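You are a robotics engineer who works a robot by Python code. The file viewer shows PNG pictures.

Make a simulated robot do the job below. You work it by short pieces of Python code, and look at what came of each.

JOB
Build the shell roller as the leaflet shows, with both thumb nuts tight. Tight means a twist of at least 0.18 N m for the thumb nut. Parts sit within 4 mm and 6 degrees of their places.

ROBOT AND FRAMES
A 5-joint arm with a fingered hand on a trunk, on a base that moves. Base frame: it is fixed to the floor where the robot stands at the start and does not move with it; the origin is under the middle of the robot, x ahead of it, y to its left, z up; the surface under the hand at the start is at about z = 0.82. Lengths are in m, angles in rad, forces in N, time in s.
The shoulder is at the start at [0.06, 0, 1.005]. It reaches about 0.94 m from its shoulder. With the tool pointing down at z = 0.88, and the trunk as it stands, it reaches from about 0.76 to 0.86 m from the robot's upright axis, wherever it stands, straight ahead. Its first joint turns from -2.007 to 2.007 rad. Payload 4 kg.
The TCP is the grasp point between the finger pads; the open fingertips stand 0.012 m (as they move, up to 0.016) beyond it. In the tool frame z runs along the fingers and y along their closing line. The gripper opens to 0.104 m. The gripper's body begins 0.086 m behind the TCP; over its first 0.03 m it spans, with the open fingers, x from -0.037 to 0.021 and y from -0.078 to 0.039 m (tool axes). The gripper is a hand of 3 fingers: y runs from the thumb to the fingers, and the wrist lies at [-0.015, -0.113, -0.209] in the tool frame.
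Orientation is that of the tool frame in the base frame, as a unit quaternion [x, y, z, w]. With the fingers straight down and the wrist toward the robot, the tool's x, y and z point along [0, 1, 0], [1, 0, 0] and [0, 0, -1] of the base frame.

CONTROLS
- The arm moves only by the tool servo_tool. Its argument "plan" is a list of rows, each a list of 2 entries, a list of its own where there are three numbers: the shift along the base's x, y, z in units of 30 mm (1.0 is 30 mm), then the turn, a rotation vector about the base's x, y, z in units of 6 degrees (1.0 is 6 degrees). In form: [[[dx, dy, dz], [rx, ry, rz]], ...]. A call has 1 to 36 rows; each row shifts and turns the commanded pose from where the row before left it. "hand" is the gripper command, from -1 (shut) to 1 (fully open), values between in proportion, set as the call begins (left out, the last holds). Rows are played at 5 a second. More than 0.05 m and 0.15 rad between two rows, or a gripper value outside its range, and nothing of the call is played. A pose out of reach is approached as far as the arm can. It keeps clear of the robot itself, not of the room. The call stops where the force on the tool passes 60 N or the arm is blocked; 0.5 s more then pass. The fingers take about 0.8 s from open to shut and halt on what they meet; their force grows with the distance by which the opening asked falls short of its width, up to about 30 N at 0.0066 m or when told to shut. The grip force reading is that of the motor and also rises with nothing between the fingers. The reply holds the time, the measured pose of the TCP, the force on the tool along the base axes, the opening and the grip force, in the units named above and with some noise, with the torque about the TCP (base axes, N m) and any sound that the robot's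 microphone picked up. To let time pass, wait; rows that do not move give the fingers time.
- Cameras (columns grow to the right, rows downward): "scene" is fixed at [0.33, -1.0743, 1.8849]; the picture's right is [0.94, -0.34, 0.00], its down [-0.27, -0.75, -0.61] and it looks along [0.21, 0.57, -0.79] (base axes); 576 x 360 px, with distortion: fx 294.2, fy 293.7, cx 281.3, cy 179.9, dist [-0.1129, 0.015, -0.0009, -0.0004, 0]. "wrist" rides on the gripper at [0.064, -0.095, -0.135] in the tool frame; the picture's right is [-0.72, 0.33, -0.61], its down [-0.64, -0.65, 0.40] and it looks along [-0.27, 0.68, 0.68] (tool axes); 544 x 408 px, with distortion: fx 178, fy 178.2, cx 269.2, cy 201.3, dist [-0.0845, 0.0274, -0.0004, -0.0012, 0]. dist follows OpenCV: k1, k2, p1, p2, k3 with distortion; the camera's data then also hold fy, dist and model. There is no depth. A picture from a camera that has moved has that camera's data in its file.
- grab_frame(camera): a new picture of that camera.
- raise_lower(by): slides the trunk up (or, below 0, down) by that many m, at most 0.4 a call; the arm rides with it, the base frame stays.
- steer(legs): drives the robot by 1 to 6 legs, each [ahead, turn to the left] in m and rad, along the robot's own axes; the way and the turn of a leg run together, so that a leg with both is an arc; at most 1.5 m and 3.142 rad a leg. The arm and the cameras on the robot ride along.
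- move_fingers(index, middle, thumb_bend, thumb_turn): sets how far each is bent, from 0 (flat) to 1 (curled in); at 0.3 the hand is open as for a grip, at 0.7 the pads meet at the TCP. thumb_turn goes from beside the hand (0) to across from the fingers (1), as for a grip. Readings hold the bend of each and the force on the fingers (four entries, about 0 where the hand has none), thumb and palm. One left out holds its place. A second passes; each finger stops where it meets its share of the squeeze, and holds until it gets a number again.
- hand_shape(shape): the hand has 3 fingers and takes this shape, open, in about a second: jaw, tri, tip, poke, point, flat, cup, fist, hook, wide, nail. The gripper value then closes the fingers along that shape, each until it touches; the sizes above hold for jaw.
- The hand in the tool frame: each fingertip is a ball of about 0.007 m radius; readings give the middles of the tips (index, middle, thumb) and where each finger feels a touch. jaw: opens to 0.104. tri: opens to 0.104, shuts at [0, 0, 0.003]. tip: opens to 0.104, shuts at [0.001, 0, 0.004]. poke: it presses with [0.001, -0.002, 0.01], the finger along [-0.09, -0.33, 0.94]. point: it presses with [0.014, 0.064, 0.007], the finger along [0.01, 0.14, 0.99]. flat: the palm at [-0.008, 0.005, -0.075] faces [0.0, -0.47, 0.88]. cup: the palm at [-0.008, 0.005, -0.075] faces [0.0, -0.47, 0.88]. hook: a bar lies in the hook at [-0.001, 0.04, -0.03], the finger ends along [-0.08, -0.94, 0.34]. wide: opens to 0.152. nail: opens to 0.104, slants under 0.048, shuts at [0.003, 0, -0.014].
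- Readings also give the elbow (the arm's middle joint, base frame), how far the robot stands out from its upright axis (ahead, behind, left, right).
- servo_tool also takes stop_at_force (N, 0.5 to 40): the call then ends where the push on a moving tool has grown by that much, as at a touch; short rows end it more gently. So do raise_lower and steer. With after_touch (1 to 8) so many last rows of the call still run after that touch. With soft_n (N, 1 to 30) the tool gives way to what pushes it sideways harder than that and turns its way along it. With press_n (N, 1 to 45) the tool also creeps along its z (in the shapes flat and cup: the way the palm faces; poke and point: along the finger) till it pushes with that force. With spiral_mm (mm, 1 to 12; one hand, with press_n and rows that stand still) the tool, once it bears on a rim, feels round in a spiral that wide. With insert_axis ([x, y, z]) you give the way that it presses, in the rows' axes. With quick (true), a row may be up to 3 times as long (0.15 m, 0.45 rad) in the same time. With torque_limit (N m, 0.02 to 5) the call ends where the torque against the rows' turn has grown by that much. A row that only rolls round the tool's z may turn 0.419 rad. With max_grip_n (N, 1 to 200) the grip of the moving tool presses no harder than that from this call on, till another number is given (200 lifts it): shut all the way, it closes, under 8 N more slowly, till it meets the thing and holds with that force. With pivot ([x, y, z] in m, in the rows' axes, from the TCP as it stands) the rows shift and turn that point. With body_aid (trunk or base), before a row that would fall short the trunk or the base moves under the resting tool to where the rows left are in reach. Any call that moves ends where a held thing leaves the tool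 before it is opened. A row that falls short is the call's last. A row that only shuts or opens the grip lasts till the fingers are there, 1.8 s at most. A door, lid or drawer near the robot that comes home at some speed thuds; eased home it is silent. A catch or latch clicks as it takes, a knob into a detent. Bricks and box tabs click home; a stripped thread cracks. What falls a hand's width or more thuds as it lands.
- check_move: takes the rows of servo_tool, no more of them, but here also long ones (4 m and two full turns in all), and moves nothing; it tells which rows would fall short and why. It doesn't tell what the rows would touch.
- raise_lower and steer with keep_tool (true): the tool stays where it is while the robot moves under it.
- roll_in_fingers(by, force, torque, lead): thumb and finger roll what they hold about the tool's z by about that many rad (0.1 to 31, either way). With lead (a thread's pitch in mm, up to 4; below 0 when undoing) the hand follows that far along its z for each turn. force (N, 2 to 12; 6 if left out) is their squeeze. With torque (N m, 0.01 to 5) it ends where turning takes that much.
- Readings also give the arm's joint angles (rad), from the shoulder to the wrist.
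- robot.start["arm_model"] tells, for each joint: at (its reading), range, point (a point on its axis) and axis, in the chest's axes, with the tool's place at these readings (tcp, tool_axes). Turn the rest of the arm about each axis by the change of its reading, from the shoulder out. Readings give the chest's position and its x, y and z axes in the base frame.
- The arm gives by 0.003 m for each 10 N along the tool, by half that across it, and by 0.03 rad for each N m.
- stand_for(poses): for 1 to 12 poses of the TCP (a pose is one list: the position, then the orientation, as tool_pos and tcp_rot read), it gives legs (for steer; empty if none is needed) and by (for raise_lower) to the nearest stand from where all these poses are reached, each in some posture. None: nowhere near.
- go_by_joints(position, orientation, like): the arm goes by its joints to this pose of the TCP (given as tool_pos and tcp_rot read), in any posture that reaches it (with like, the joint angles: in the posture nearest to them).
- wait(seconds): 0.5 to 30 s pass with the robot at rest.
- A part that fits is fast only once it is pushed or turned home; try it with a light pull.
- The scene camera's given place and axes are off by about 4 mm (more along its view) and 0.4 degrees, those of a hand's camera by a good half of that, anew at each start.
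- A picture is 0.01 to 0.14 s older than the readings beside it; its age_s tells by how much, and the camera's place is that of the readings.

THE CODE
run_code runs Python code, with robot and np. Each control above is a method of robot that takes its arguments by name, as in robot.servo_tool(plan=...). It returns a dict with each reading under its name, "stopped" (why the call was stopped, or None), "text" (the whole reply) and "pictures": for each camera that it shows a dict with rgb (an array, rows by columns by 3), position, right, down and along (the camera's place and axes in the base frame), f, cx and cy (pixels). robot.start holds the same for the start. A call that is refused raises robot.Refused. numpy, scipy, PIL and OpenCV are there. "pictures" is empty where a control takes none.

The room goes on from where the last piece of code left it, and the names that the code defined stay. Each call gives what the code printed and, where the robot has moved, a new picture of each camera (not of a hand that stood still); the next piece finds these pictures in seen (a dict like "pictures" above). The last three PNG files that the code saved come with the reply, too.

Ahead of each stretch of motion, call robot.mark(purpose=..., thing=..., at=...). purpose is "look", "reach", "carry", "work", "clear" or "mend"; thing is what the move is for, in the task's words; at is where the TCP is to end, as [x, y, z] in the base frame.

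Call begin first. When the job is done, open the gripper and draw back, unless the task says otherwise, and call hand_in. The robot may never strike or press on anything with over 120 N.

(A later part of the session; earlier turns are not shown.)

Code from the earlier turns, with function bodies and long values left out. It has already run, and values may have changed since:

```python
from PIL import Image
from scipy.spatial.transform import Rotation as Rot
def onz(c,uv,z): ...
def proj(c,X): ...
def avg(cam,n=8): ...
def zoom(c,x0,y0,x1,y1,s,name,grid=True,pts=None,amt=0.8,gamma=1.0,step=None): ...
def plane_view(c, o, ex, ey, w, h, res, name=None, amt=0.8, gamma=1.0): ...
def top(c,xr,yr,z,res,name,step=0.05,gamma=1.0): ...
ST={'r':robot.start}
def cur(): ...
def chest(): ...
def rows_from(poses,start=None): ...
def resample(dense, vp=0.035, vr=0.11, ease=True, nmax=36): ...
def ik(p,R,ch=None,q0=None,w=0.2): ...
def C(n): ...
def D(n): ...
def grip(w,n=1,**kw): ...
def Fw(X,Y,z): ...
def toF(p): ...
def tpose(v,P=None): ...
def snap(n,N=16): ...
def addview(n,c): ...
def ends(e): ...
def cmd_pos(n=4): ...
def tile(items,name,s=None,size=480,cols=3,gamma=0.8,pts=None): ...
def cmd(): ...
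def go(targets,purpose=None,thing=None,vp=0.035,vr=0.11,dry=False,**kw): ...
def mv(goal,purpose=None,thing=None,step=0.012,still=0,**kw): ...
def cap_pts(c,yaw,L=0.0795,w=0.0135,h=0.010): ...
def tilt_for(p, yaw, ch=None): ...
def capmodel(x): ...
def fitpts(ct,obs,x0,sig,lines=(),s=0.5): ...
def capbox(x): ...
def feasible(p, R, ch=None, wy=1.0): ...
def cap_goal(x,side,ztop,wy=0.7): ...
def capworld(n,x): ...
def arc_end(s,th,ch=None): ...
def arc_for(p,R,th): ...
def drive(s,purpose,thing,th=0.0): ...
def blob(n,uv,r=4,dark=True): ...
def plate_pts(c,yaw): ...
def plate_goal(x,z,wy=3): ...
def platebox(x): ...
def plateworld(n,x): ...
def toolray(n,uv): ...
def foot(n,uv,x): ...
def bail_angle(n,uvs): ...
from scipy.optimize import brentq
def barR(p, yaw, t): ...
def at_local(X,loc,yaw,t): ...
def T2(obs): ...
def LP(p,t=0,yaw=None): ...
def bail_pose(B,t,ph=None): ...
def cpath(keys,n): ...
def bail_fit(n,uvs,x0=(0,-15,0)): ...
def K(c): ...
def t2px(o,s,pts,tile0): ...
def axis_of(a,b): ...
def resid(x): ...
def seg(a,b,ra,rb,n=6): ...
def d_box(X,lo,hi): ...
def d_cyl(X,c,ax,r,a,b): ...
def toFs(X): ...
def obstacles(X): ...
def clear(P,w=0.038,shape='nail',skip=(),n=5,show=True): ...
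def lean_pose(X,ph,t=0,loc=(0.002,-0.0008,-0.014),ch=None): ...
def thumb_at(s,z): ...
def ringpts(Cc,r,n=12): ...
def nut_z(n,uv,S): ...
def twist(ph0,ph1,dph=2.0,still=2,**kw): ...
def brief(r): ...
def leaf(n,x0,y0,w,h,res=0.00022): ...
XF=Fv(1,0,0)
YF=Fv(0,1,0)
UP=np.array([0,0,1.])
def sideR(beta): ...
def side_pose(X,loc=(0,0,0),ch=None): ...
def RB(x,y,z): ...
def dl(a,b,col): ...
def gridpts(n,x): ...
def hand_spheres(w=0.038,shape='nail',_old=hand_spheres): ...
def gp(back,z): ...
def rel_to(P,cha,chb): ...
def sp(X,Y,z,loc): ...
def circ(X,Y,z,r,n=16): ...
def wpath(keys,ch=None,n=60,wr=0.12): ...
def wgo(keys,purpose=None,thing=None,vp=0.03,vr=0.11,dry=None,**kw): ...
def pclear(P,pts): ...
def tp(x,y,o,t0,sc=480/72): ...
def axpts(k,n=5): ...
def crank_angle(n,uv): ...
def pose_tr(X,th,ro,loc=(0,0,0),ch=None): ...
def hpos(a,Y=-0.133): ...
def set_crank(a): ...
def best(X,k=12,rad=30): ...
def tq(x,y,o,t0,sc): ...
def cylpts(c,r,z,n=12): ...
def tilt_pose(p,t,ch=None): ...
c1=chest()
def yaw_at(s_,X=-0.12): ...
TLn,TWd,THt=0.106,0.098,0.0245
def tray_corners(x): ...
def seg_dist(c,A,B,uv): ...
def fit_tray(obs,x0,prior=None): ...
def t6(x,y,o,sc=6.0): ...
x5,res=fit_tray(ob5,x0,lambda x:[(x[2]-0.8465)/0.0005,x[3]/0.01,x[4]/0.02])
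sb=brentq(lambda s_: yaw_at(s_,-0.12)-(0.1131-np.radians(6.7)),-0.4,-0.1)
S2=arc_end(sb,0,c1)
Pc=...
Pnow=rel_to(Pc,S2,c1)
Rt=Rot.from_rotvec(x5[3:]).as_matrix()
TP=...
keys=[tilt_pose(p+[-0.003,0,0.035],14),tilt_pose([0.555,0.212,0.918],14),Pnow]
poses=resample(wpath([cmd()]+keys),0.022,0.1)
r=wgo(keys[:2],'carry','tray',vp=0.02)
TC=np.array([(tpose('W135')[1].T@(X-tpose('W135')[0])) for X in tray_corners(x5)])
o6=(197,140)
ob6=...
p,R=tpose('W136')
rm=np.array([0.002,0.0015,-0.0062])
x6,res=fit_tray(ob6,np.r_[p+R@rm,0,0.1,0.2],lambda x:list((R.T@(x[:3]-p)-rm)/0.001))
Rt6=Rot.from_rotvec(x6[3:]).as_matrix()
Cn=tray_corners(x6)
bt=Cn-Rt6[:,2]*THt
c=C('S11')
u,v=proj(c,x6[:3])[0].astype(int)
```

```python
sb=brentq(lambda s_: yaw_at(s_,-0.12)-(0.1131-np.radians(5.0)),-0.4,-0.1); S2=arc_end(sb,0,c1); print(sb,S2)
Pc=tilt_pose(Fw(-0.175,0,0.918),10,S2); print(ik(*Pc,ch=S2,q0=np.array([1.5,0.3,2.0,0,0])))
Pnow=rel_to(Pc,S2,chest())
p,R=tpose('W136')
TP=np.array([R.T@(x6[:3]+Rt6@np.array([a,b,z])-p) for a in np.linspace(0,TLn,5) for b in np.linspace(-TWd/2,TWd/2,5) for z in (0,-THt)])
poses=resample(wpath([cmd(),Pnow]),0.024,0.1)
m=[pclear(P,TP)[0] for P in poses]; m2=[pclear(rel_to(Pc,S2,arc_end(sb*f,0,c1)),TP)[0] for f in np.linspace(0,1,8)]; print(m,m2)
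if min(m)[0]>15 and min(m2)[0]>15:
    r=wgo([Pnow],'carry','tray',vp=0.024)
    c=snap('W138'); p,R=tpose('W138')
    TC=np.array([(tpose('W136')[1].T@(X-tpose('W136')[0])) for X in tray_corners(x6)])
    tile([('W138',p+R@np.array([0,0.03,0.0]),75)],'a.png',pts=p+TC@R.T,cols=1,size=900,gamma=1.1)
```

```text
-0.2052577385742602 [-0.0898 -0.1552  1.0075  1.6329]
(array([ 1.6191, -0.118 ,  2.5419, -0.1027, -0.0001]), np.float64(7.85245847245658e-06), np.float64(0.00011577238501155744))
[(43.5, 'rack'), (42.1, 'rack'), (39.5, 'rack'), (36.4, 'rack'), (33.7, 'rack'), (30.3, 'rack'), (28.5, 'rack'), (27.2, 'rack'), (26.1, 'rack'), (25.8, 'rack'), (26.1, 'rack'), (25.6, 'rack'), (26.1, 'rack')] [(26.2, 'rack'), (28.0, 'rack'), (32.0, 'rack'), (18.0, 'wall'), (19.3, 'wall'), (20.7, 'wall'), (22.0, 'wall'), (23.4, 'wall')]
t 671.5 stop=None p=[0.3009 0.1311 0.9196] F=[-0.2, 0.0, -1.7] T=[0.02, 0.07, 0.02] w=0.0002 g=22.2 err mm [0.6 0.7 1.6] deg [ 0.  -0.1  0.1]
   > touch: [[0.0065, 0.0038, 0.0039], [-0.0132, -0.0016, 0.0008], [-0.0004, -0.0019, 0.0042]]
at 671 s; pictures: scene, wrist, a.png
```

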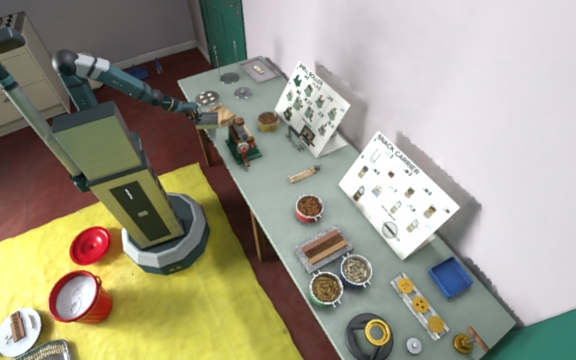

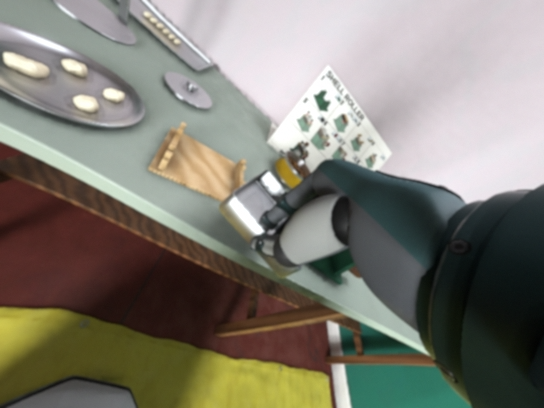

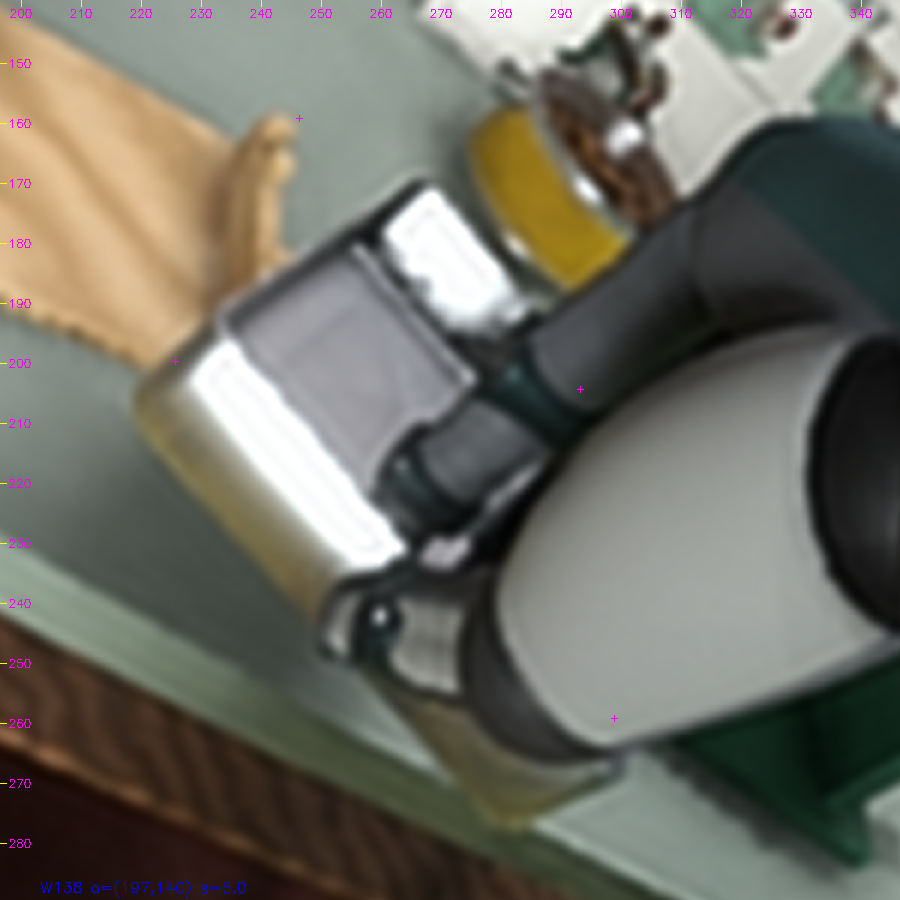

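```python
print(r['fingertips'],r['finger forces'],r['bend'])
ob8=[('W138','F',t6(255,367,o6)),('W138','F',t6(340,472,o6)),('W138','F',t6(400,540,o6)),('W138','B',t6(445,200,o6)),('W138','B',t6(500,268,o6)),('W138','L',t6(250,298,o6)),('W138','L',t6(390,196,o6))]
p,R=tpose('W138')
x8,res=fit_tray(ob8,np.r_[p+R@rm,0,0.15,-0.1],lambda x:list((R.T@(x[:3]-p)-rm)/0.001))
Rt8=Rot.from_rotvec(x8[3:]).as_matrix(); print(x8[:3],Rot.from_matrix(Rt8).as_euler('ZYX',degrees=True),res,'hand yaw',np.degrees(np.arctan2(R[1,1],R[0,1])),R.T@(x8[:3]-p))
addview('S12',avg('scene',16))
Cn=tray_corners(x8); bt=Cn-Rt8[:,2]*THt; print(Cn,bt)
tile([('W138',p+R@np.array([0,0.03,0.0]),75)],'a.png',pts=np.r_[Cn,bt],cols=1,size=900,gamma=1.1)
c=C('S12'); u,v=proj(c,x8[:3])[0].astype(int); zoom(c,u-25,v-25,u+45,v+35,13,'b.png',pts=proj(c,np.r_[Cn,bt]))
ims=[]
for n in ['W136','W138','W39']:
    top(C(n),(0.33,0.6),(0.08,0.36),0.832,0.0005,'t.png',step=0.05); ims.append(np.array(Image.open('t.png')))
Image.fromarray(np.concatenate(ims,1)).save('c.png')
```

```text
[[0.0047, 0.0067, 0.0046], [-0.0141, 0.0031, 0.0022], [0.0012, -0.0073, 0.0021]] [12.6, 7.7, 0.0, 0.0, 20.4, 0.0] [0.68, 0.71, 0.7, 1.0]
[0.3014 0.1325 0.9257] [-11.1838   5.5706   2.2186] [-0.2  0.2 -0.1 -0.   0.  -0.8  0.2 -0.7 -0.1 -0. ] hand yaw 0.9628573247394481 [ 0.0013  0.0014 -0.0062]
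[[0.3111 0.1805 0.9276]
 [0.2917 0.0845 0.9238]
 [0.3952 0.0641 0.9135]
 [0.4146 0.1601 0.9173]] [[0.3089 0.1819 0.9032]
 [0.2896 0.0859 0.8994]
 [0.3931 0.0655 0.8891]
 [0.4124 0.1614 0.8929]]
at 671 s; pictures: b.png, t.png, c.png
```

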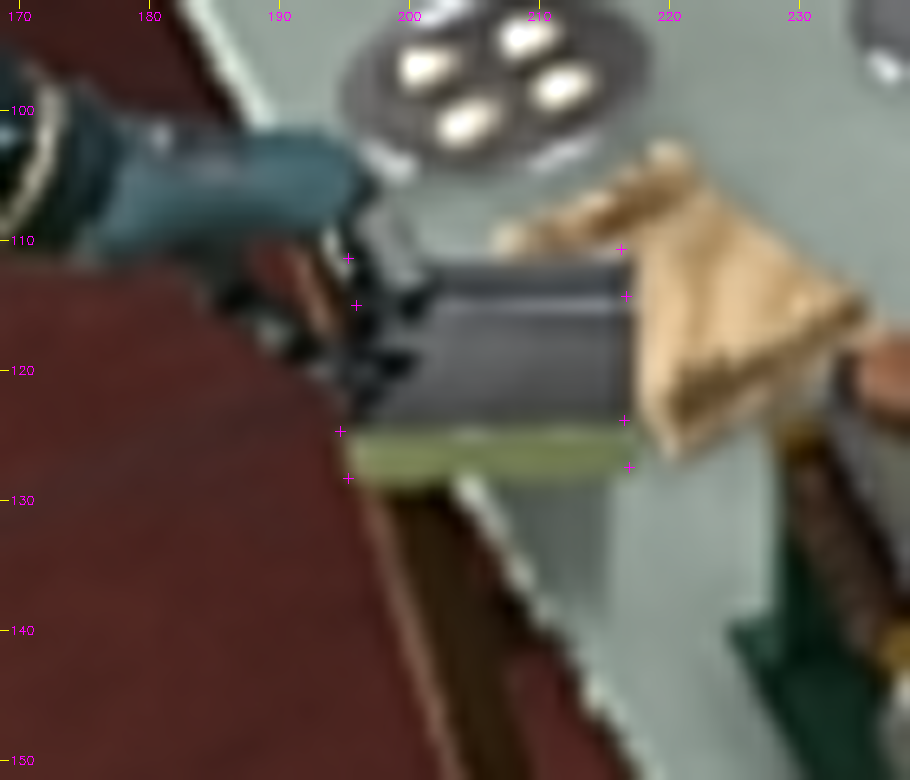

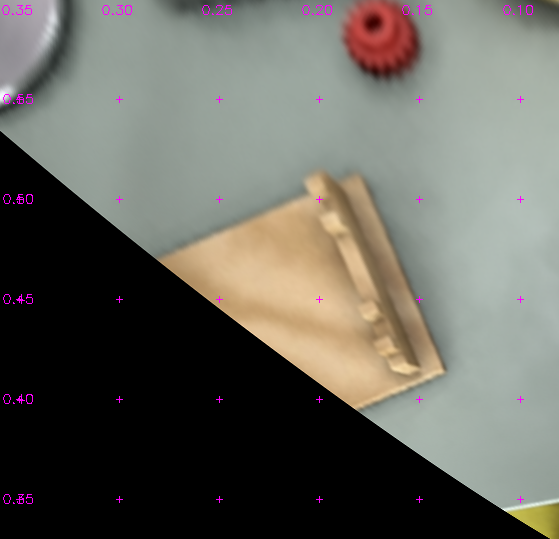

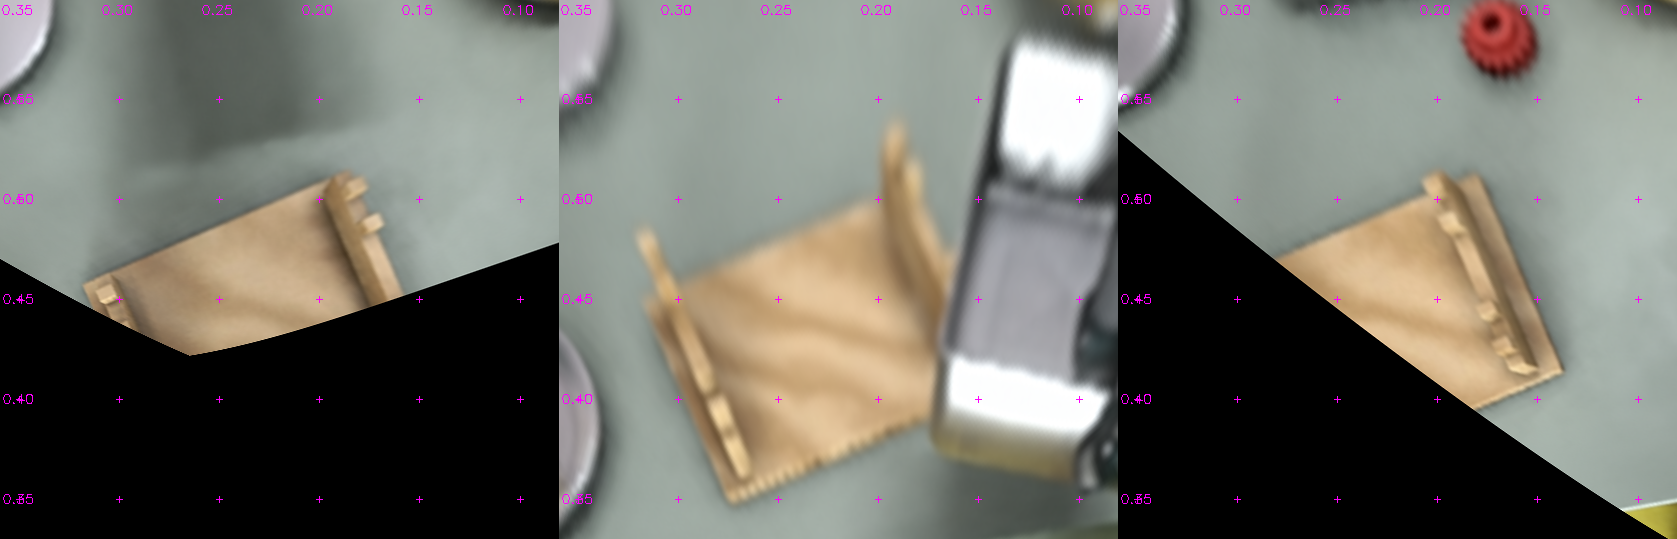

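```python
p,R=tpose('W138'); TRl=R.T@Rt8; Tm=R.T@(x8[:3]-p)
def set_TP():
    global TP,TC
    TP=np.array([Tm+TRl@np.array([a,b,z]) for a in np.linspace(0,TLn,6) for b in np.linspace(-TWd/2,TWd/2,6) for z in (0,-THt)])
    TC=np.array([Tm+TRl@np.array(v) for v in [[0,TWd/2,0],[0,-TWd/2,0],[TLn,-TWd/2,0],[TLn,TWd/2,0]]])
set_TP()
def tray_ypr(P): return Rot.from_matrix(np.c_[XF,YF,UP].T@P[1]@TRl).as_euler('ZYX',degrees=True).round(1)
def tray_at(X,Y,z,t,ch=None):
    tgt=Fw(X,Y,z); p=tgt.copy()
    for i in range(4): P=tilt_pose(p,t,ch); p=tgt-P[1]@Tm
    return tilt_pose(p,t,ch)
sb=brentq(lambda s_: tray_ypr(tray_at(-0.12,0,0.86,15,arc_end(s_,0,c1)))[0],-0.5,-0.1); S2=arc_end(sb,0,c1); print(sb,S2)
for X,z,t in [(-0.178,0.92,12),(-0.178,0.92,14),(-0.17,0.87,14),(-0.13,0.86,15),(-0.09,0.856,15)]:
    P=tray_at(X,0,z,t,S2); print(X,tray_ypr(P),ik(*P,ch=S2,q0=np.array([1.5,0.3,2.0,0,0]))[:2])
Pc=tray_at(-0.18,0,0.924,12,S2); Pnow=rel_to(Pc,S2,chest()); print(Pnow[0])
poses=resample(wpath([cmd(),Pnow]),0.015,0.05)
print([pclear(P,TP)[0] for P in poses]); print([pclear(rel_to(Pc,S2,arc_end(sb*f,0,c1)),TP)[0] for f in np.linspace(0,1,12)])
print('base to bucket', min(np.hypot(*(arc_end(sb*f,0,c1)[:2]-[-0.64,-0.28])) for f in np.linspace(0,1,9))-0.146)
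```

```text
-0.34766776158033086 [-0.0809 -0.2973  1.0075  1.6329]
-0.178 [1.6 3.8 2.6] (array([ 1.2806, -0.0533,  2.5129, -0.1732, -0.0001]), np.float64(2.6650452672729084e-06))
-0.178 [1.6 1.9 3. ] (array([ 1.2806, -0.0544,  2.5361, -0.2302, -0.0001]), np.float64(2.7411990373155116e-06))
-0.17 [1.4 1.9 3. ] (array([ 1.285 ,  0.1226,  2.5457, -0.4168, -0.0001]), np.float64(2.404082579300409e-06))
-0.13 [0.2 0.9 3.2] (array([ 1.3047,  0.2389,  2.437 , -0.4418, -0.0001]), np.float64(2.149886343198441e-06))
-0.09 [-0.7  0.9  3.2] (array([ 1.3214,  0.3267,  2.3114, -0.4042, -0.0001]), np.float64(1.9200772126678943e-06))
[0.2866 0.2706 0.9176]
[(32.8, 'rack'), (32.3, 'rack'), (32.1, 'rack'), (31.9, 'rack'), (31.6, 'rack'), (31.1, 'rack'), (31.4, 'rack'), (31.6, 'rack'), (31.9, 'rack'), (32.1, 'rack'), (32.3, 'rack')]
[(32.3, 'rack'), (32.3, 'rack'), (32.3, 'rack'), (32.4, 'rack'), (34.0, 'rack'), (35.8, 'rack'), (36.9, 'rack'), (27.3, 'wall'), (25.3, 'wall'), (28.1, 'wall'), (30.0, 'roller'), (29.4, 'wall')]
base to bucket 0.4110016233287247
at 671 s; pictures: scene, wrist
```

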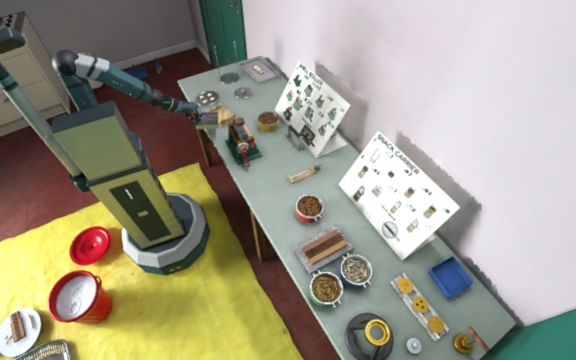

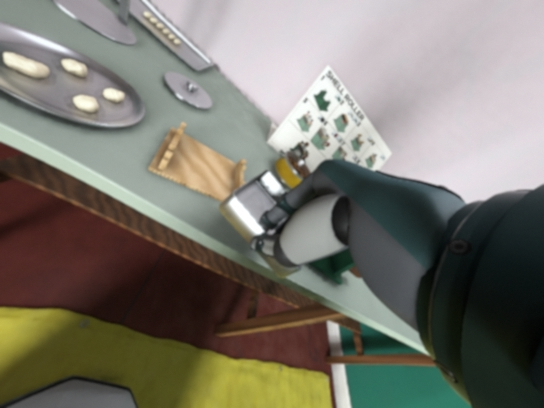

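```python
r=wgo([Pnow],'carry','tray',vp=0.014,vr=0.04)
print(r['fingertips'],r['finger forces'],r['bend'])
ft=np.array(r['fingertips']); yw=np.degrees(np.arctan2(ft[1,1]-ft[0,1],ft[0,0]-ft[1,0])); print('tip line',yw)
c=snap('W139'); p,R=tpose('W139')
tile([('W139',p+R@np.array([0,0.03,0.0]),75)],'a.png',pts=p+TC@R.T,cols=1,size=900,gamma=1.1)
```

```text
t 674.4 stop=None p=[0.2847 0.2709 0.9188] F=[-0.1, -0.9, -0.8] T=[-0.05, 0.05, -0.02] w=0.0002 g=22.3 err mm [-1.9  0.3  1.2] deg [ 0.2 -0.  -0. ]
   > touch: [[0.0109, -0.0013, 0.0021], [-0.0066, 0.0045, 0.0024], [-0.0012, -0.0029, 0.0028]]
[[0.0112, 0.0031, 0.0024], [-0.0045, 0.0071, 0.0039], [-0.0031, -0.0056, 0.0028]] [10.5, 12.9, 0.0, 0.0, 23.3, 0.0] [0.71, 0.69, 0.7, 1.0]
tip line 14.293558113047391
at 674 s; pictures: scene, wrist, a.png
```

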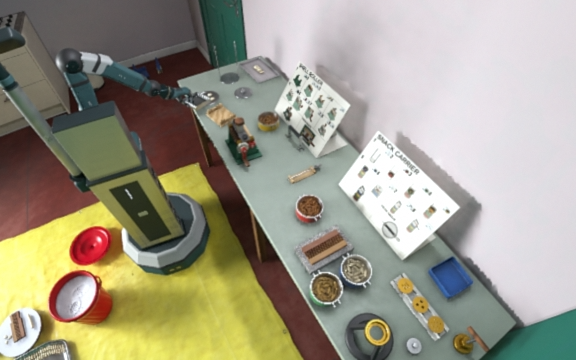

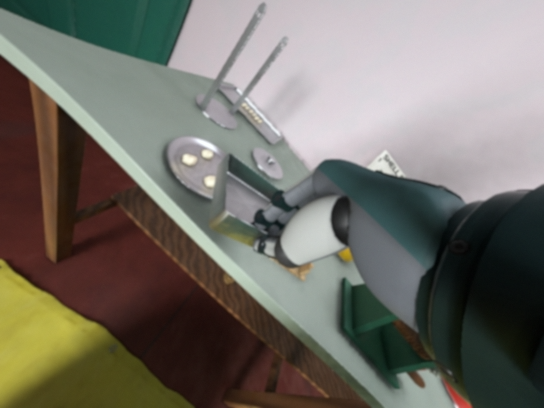

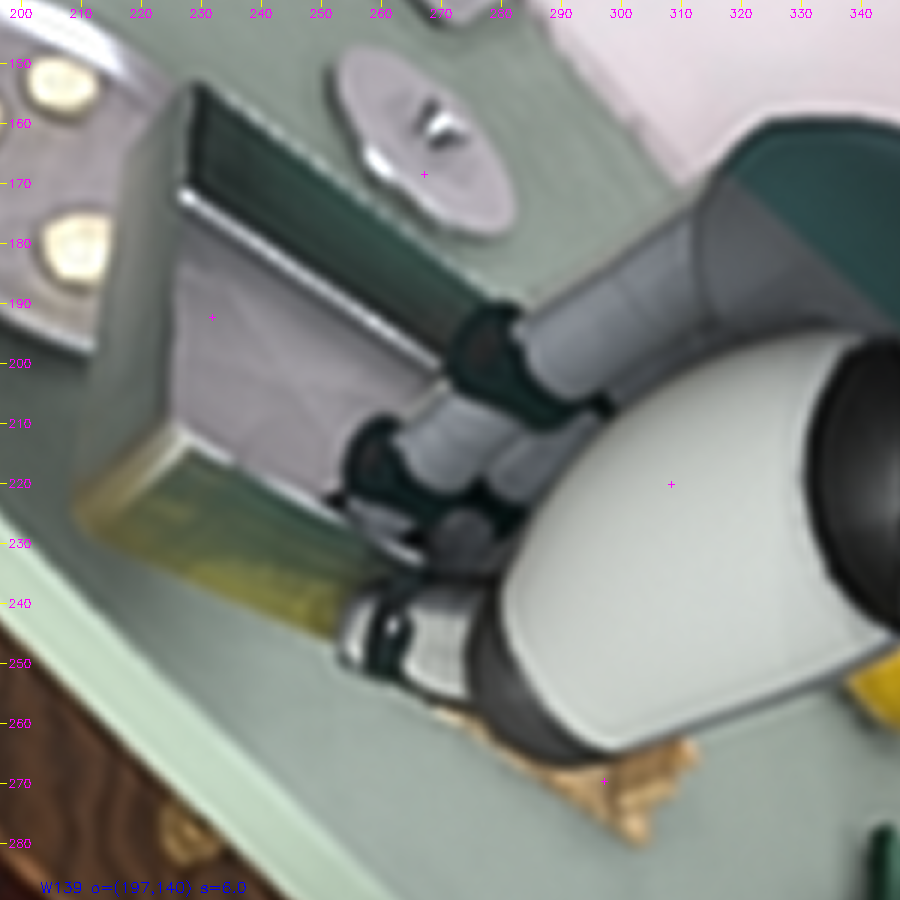

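```python
def tipline():
    ft=np.array(ST['r']['fingertips']); return round(float(np.degrees(np.arctan2(ft[1,1]-ft[0,1],ft[0,0]-ft[1,0]))),1)
robot.mark(purpose='mend',thing='tray',at=list(map(float,cur()[0])))
r=grip(None,n=2,max_grip_n=200); print(tipline(),r['bend'],r.get('touch'))
c=snap('W140'); p,R=tpose('W140')
tile([('W140',p+R@np.array([0,0.03,0.0]),75)],'a.png',pts=p+TC@R.T,cols=1,size=900,gamma=1.1)
```

```text
t 674.9 stop=None p=[0.2846 0.271  0.9188] F=[0.6, 0.1, -1.7] T=[-0.03, 0.03, -0.02] w=0.0002 g=30.0
   > mean force: [0.0, 0.23, -0.8]
   > touch: [[0.0078, -0.0006, 0.0014], [-0.0093, 0.0045, 0.0027], [-0.0019, -0.0019, 0.003]]
[[0.009, 0.0025, 0.0034], [-0.0084, 0.0085, 0.0039], [-0.0031, -0.0056, 0.0028]] [14.2, 15.0, 0.1, 0.0, 29.2, 0.1]
19.0 [0.71, 0.69, 0.7, 1.0] [[0.0078, -0.0006, 0.0014], [-0.0093, 0.0045, 0.0027], [-0.0019, -0.0019, 0.003]]
at 675 s; pictures: scene, wrist, a.png
```

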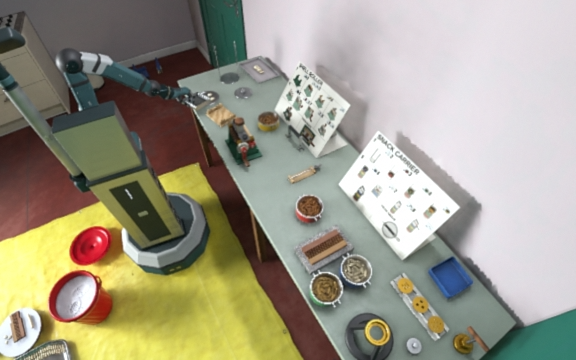

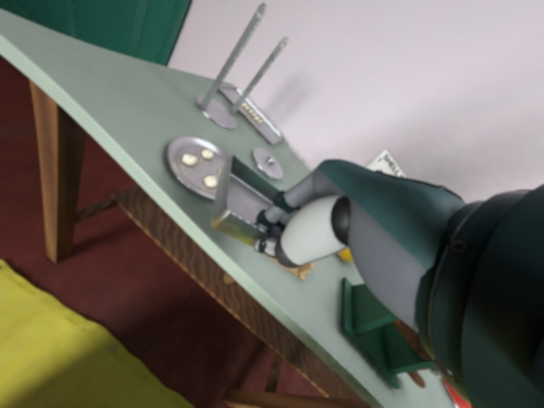

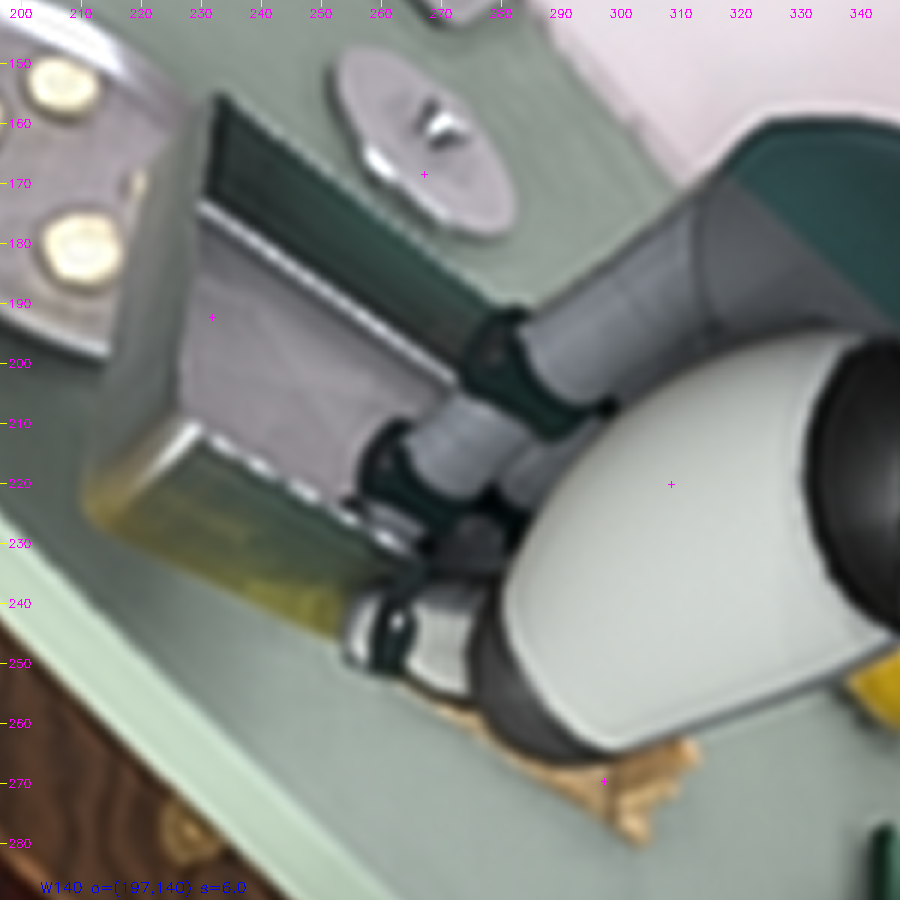

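```python
o=(197,140)
ob=[('W140','F',t6(228,443,o)),('W140','F',t6(275,470,o)),('W140','F',t6(400,547,o)),('W140','B',t6(260,120,o)),('W140','B',t6(440,265,o)),('W140','L',t6(183,380,o)),('W140','L',t6(208,130,o))]
def refit(n,ob,yaw0):
    global TRl,Tm
    p,R=tpose(n); x,res=fit_tray(ob,np.r_[p+R@rm,0,0.1,yaw0],lambda x:list((R.T@(x[:3]-p)-rm)/0.001))
    Rt=Rot.from_rotvec(x[3:]).as_matrix(); TRl=R.T@Rt; Tm=R.T@(x[:3]-p); set_TP()
    print('tray ypr in F',tray_ypr((p,R)),'hand yaw in F',np.degrees(np.arctan2(R[1,1],R[0,1])-0.1131).round(1),res,Tm); return x
TRm,Tmm=TRl.copy(),Tm.copy()
x=refit('W140',ob,0.6)
c1=chest(); P0=cur()
m=[pclear(rel_to(P0,c1,arc_end(sb*f,0,c1)),TP)[0] for f in np.linspace(0,1,14)]; print(m)
if min(m)[0]>12:
    r=drive(sb,'carry','tray'); print(r['fingertips'],tipline(),toF(cur()[0]))
    c=snap('W141'); p,R=tpose('W141')
    tile([('W141',p+R@np.array([0,0.03,0.0]),75)],'a.png',pts=p+TC@R.T,cols=1,size=900,gamma=1.0)
```

```text
tray ypr in F [30.2  8.   6.4] hand yaw in F 13.6 [ 0.6  0.1 -0.2 -0.7  0.5 -1.2 -0.4 -1.6  0.1 -0.2] [ 0.0004  0.0016 -0.0064]
[(23.2, 'rack'), (23.2, 'rack'), (23.2, 'rack'), (23.2, 'rack'), (23.2, 'rack'), (23.2, 'rack'), (25.4, 'rack'), (31.5, 'rack'), (40.6, 'rack'), (50.2, 'wall'), (27.8, 'wall'), (17.7, 'wall'), (24.4, 'wall'), (27.1, 'roller')]
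t 677.0 stop=None p=[ 0.3072 -0.0772  0.919 ] F=[-0.3, -0.7, -0.7] T=[0.01, 0.08, 0.05] w=0.0002 g=29.6
   > touch: [[0.0089, 0.0013, 0.0023], [-0.0091, 0.0015, 0.0021], [0.0001, -0.0024, 0.002]]
chest [-0.0808 -0.2985  1.0074  1.632 ] planned [-0.081  -0.2972  1.0075  1.6329]
[[0.0088, 0.004, 0.0041], [-0.01, 0.0054, 0.0036], [-0.0002, -0.0062, 0.0014]] 4.3 [-0.181 -0.002  0.919]
at 677 s; pictures: scene, wrist, a.png
```

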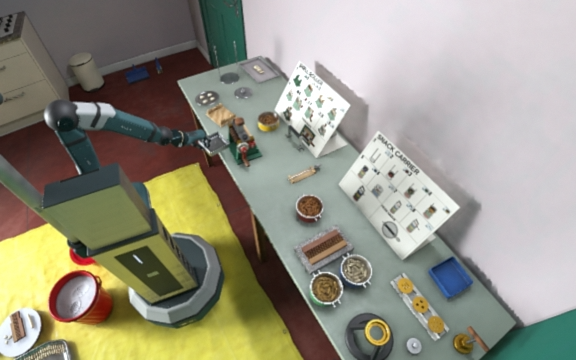

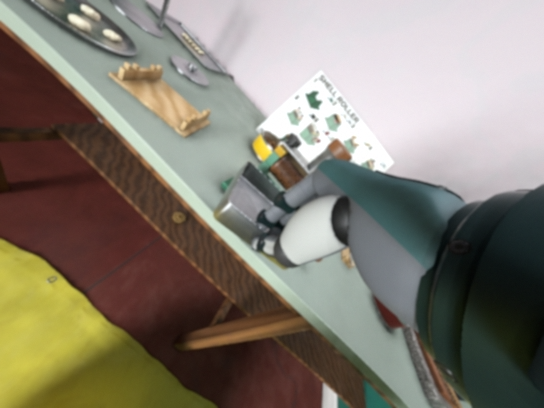

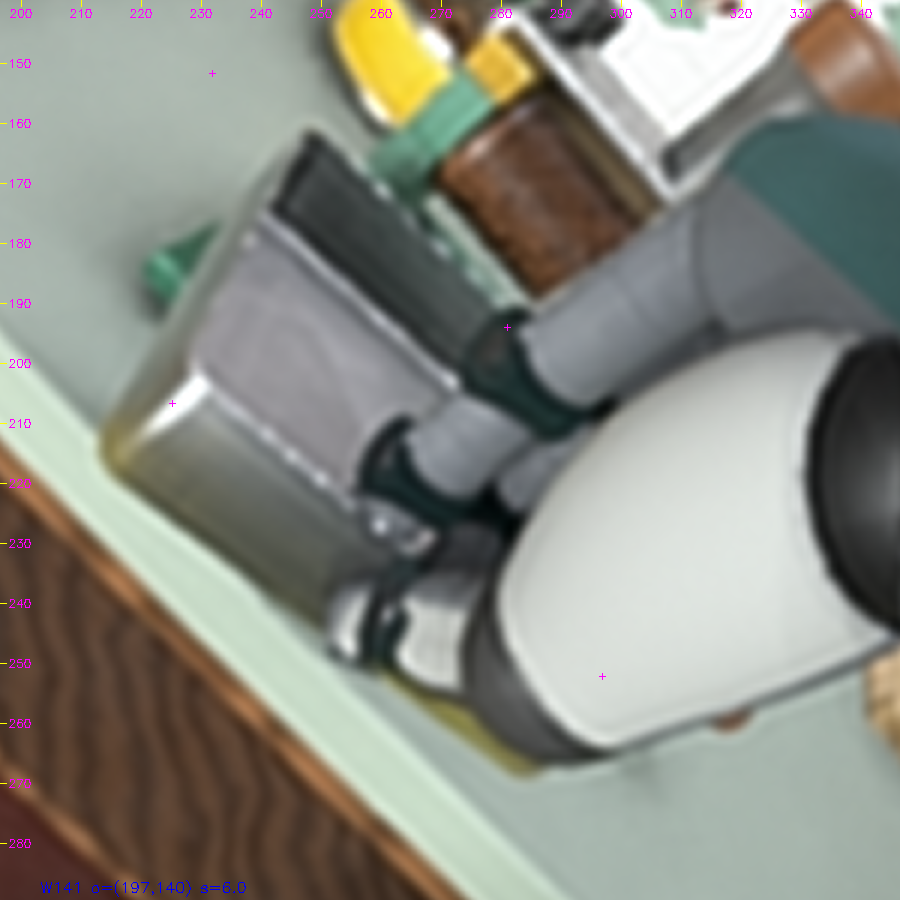

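```python
ob=[('W141','F',t6(225,397,o)),('W141','F',t6(292,455,o)),('W141','F',t6(323,481,o)),('W141','F',t6(380,526,o)),('W141','B',t6(340,152,o)),('W141','B',t6(382,192,o)),('W141','B',t6(440,250,o)),('W141','L',t6(205,320,o)),('W141','L',t6(290,155,o))]
x=refit('W141',ob,0.4)
addview('S13',avg('scene',16))
p,R=tpose('W141'); Cn=p+TC@R.T; bt=Cn-(R@TRl)[:,2]*THt
c=C('S13'); u,v=proj(c,x[:3])[0].astype(int); zoom(c,u-15,v-25,u+55,v+35,13,'b.png',pts=proj(c,np.r_[Cn,bt]))
def show(P):
    Cn=toFs(P[0]+TC@P[1].T); bt=toFs(P[0]+(TC-TRl[:,2]*THt)@P[1].T)
    print('TCP',toF(P[0]).round(3),'ypr',tray_ypr(P),'far R',Cn[2].round(3),'far L',Cn[3].round(3),'low',bt[:,2].round(3),pclear(P,TP),'ik',round(float(ik(*P)[1]),4),ik(*P)[0][2].round(2))
for X,Y,z,t in [(-0.181,0,0.925,12),(-0.176,-0.022,0.875,12),(-0.174,-0.022,0.872,14),(-0.15,-0.02,0.866,16),(-0.13,-0.015,0.863,17),(-0.09,0,0.86,18)]:
    show(tray_at(X,Y,z,t))
```

```text
tray ypr in F [16.8  6.8  3.8] hand yaw in F 13.6 [ 0.1  0.2  0.1 -0.3 -0.2  0.1  0.1 -0.9  0.1 -0.9  0.  -0.1] [ 0.0011  0.0015 -0.0063]
TCP [-0.181 -0.001  0.919] ypr [17.1  7.   3.5] far R [-0.066 -0.016  0.909] far L [-0.094  0.078  0.915] low [0.904 0.898 0.885 0.891] [(25.6, 'roller'), (38.5, 'wall')] ik 0.0 2.52
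TCP [-0.176 -0.023  0.869] ypr [14.   7.   3.5] far R [-0.062 -0.044  0.859] far L [-0.085  0.051  0.865] low [0.854 0.848 0.835 0.841] [(5.6, 'base'), (11.6, 'wall')] ik 0.0 2.56
TCP [-0.174 -0.023  0.866] ypr [13.9  5.   3.4] far R [-0.06  -0.044  0.86 ] far L [-0.083  0.051  0.866] low [0.851 0.845 0.836 0.841] [(5.6, 'base'), (10.2, 'wall')] ik 0.0012 2.57
TCP [-0.15  -0.021  0.86 ] ypr [13.6  3.   3.3] far R [-0.036 -0.043  0.858] far L [-0.058  0.052  0.863] low [0.844 0.839 0.833 0.839] [(3.3, 'base'), (3.5, 'wall')] ik 0.0 2.52
TCP [-0.129 -0.016  0.857] ypr [13.8  2.   3.2] far R [-0.016 -0.037  0.857] far L [-0.039  0.058  0.862] low [0.841 0.836 0.832 0.838] [(-5.9, 'wall'), (2.1, 'base')] ik 0.0 2.47
TCP [-0.089 -0.001  0.854] ypr [14.6  1.   3.2] far R [ 0.025 -0.021  0.855] far L [0.    0.074 0.861] low [0.838 0.833 0.831 0.836] [(-5.1, 'wall'), (1.0, 'base')] ik 0.0 2.34
at 677 s; pictures: b.png
```

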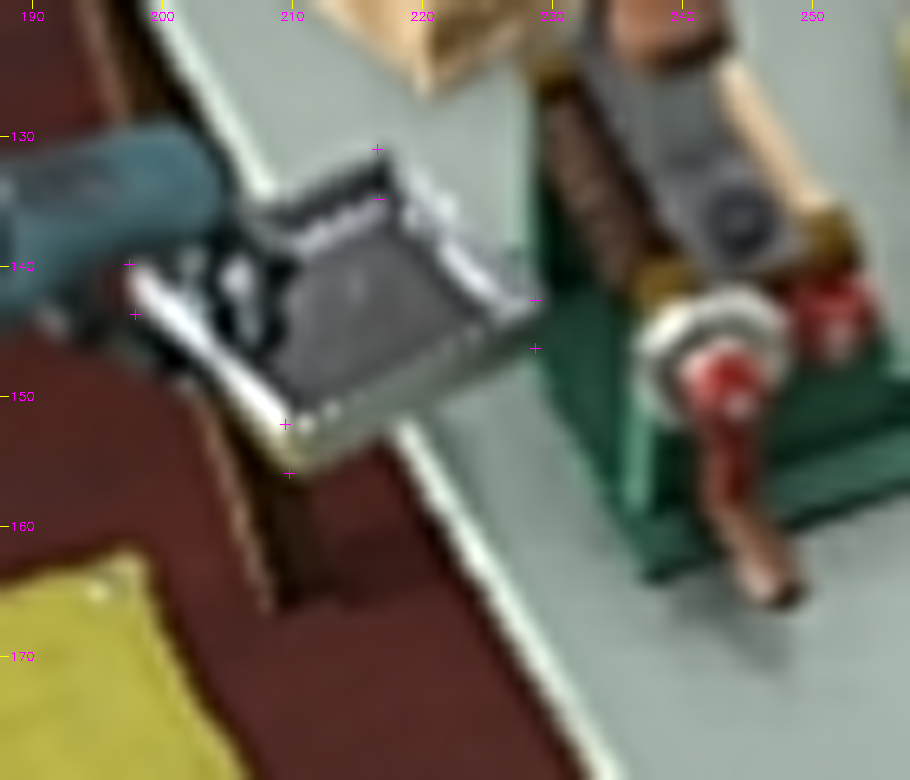

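```python
P1=tray_at(-0.174,-0.025,0.879,11.5); show(P1)
r=wgo([P1],'carry','tray',vp=0.008,vr=0.03); print(r['fingertips'],tipline())
c=snap('W142'); p,R=tpose('W142')
WP=np.array([Fw(-0.055,0.054,0.83),Fw(-0.055,-0.054,0.83),Fw(-0.063,0.089,0.83),Fw(-0.042,0.054,0.925),Fw(-0.063,0.0,0.83)])
tile([('W142',p+R@np.array([0,0.03,0.0]),75)],'a.png',pts=np.r_[p+TC@R.T,WP],cols=1,size=900,gamma=1.0)
```

```text
TCP [-0.174 -0.026  0.873] ypr [13.6  7.5  3.5] far R [-0.061 -0.048  0.862] far L [-0.083  0.047  0.868] low [0.858 0.852 0.838 0.844] [(7.6, 'wall'), (8.1, 'base')] ik 0.0 2.55
t 680.0 stop=None p=[ 0.3159 -0.1015  0.8722] F=[0.5, -0.5, -0.3] T=[-0.02, 0.02, 0.0] w=0.0002 g=29.9 err mm [-0.9 -1.2 -0.3] deg [-0.3 -0.1  0.1]
   > heard: thud, thud, thud
[[0.0058, -0.0079, -0.0015], [-0.0099, -0.0101, -0.0057], [0.0169, 0.0155, -0.0087]] -8.0
at 680 s; pictures: scene, wrist, a.png
```

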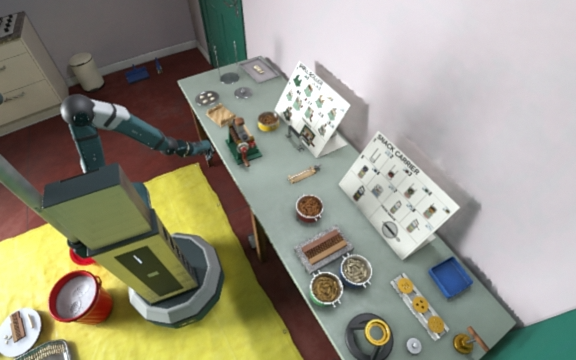

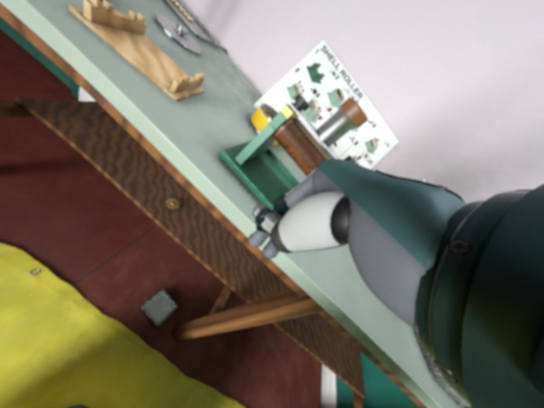

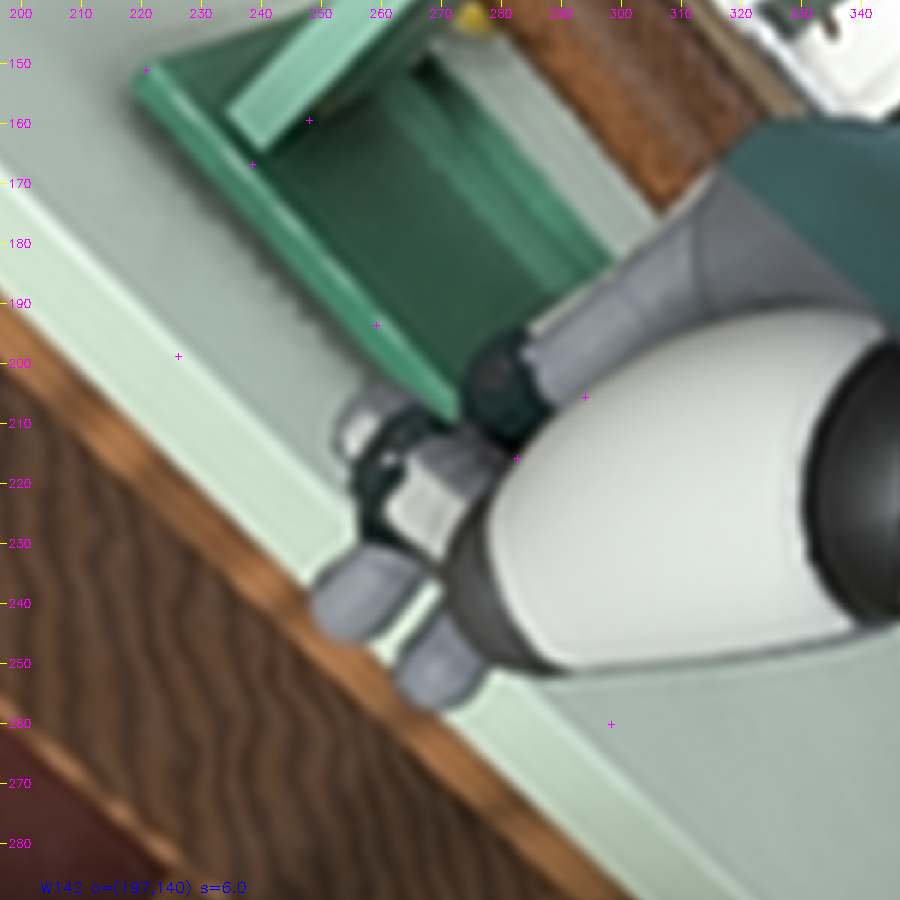

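```python
addview('S14',avg('scene',16))
c=D('W142'); zoom(c,125,275,205,345,11,'a.png',amt=0.2,gamma=0.6)
c=C('S14'); zoom(c,232,220,282,270,16,'b.png',gamma=0.6)
print(onz(C('W142'),(160,307),0.012),onz(C('S14'),(252,241),0.012))
top(D('W142'),(0.0,0.9),(-0.6,0.3),0.0,0.001,'c.png',step=0.1,gamma=0.6)
print(ST['r']['text'])
```

```text
[[ 0.471  -0.1558  0.012 ]] [[ 0.4363 -0.1576  0.012 ]]
t: 680.0
tool_pos: [0.3159, -0.1015, 0.8722]
tcp_rot: [0.591, 0.8, 0.079, 0.062]
wrist_force: [0.5, -0.5, -0.3]
torque: [-0.02, 0.02, 0.0]
gripper_width: 0.0002
gripper_force: 29.9
shape: tri
bend: [0.74, 0.76, 0.85, 0.95]
finger forces: [0.0, 0.0, 0.0, 0.1, 0.0, 0.0]
fingertips: [[0.0058, -0.0079, -0.0015], [-0.0099, -0.0101, -0.0057], [0.0169, 0.0155, -0.0087]]
joint angles: [1.34, 0.07, 0.0, 2.548, 0.0, -0.321, -0.009]
elbow: [-0.0305, -0.217, 1.3432]
joints allow a turn about the tool's z of: [0.0, 0.0]
trunk travel left (down, up): [-0.518, 0.472]
robot x, y, heading: [-0.0817, -0.296, 1.634]
stands out: [0.286, 0.286, 0.326, 0.444]
chest position: [-0.0818, -0.2967, 1.0082]
chest axes: [[-0.0612, 0.9981, 0.0], [-0.9981, -0.0612, 0.0], [0.0, 0.0, 1.0]]
heard: thud, thud, thud
at 680 s; pictures: a.png, b.png, c.png
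```

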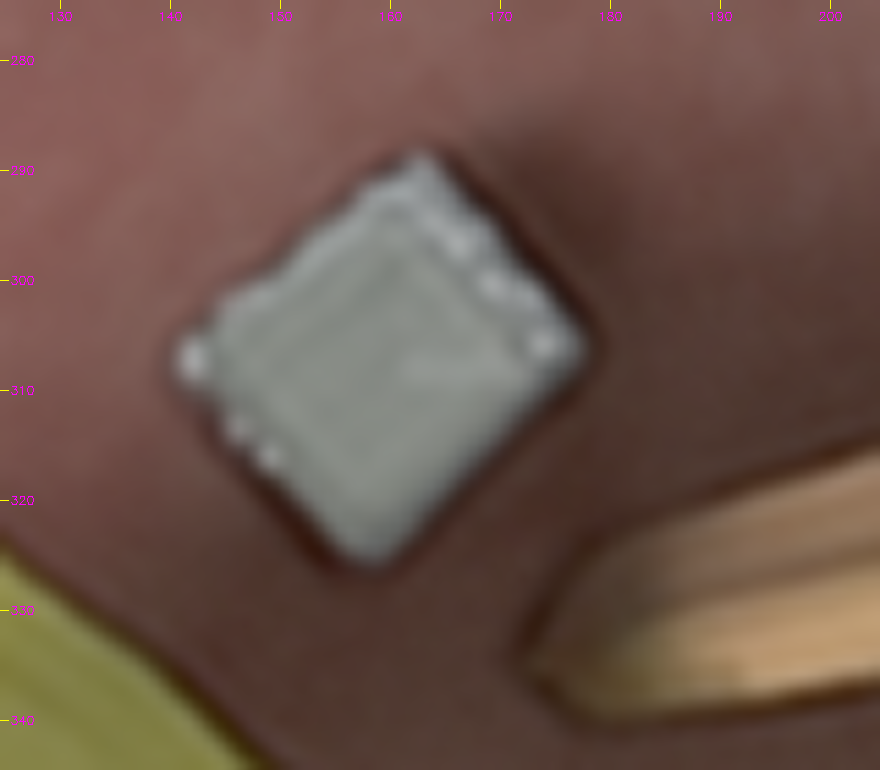

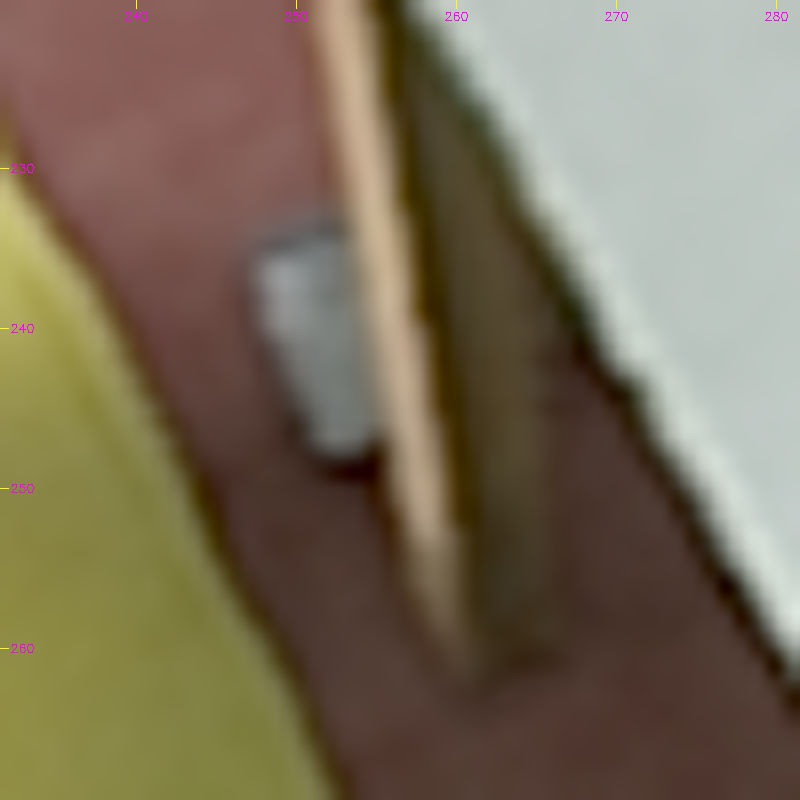

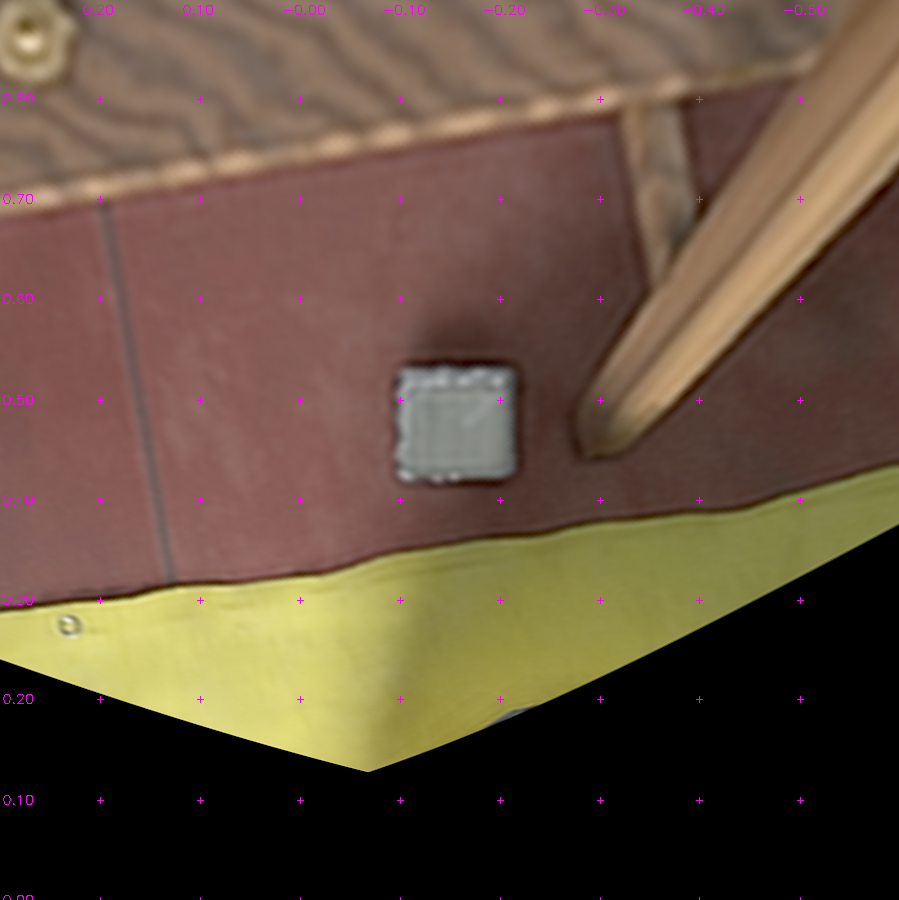

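```python
c=snap('W143',48)
res=0.0005; xr=(0.38,0.56); yr=(-0.25,-0.06)
cc=dict(C('W143'))
a=plane_view(cc,[xr[1],yr[1],0.0245],[0,-1,0],[-1,0,0],yr[1]-yr[0],xr[1]-xr[0],res,amt=0).astype(float)
g=a[...,1]-0.75*a[...,0]
xs=xr[1]-(np.arange(a.shape[0])+0.5)*res; ys=yr[1]-(np.arange(a.shape[1])+0.5)*res
def edges(prof,co):
    lo=np.median(np.r_[prof[:25],prof[-25:]]); hi=np.median(prof[len(prof)//2-50:len(prof)//2+50]); h=(lo+hi)/2; i=np.where(prof>h)[0]; return co[i[0]],co[i[-1]],co[i[0]]-co[i[-1]]
for x_ in (0.44,0.47,0.50): i=np.argmin(abs(xs-x_)); print('x',x_,np.round(edges(g[i-8:i+8].mean(0),ys),4))
for y_ in (-0.125,-0.155,-0.185): j=np.argmin(abs(ys-y_)); print('y',y_,np.round(edges(g[:,j-8:j+8].mean(1),xs),4))
print(C('W143')['position'])
top(D('W143'),xr,yr,0.0245,0.00022,'a.png',step=0.02,gamma=0.7)
zoom(D('W143'),0,60,420,408,3,'b.png',amt=0,gamma=0.6)
zoom(D('W139'),0,40,420,408,3,'c.png',amt=0,gamma=0.6)
```

```text
x 0.44 [-0.0962 -0.2082  0.112 ]
x 0.47 [-0.0972 -0.2078  0.1105]
x 0.5 [-0.0972 -0.2078  0.1105]
y -0.125 [0.5223 0.4168 0.1055]
y -0.155 [0.5223 0.4158 0.1065]
y -0.185 [0.5228 0.4182 0.1045]
[ 0.1851 -0.0751  0.984 ]
at 680 s; pictures: a.png, b.png, c.png
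```

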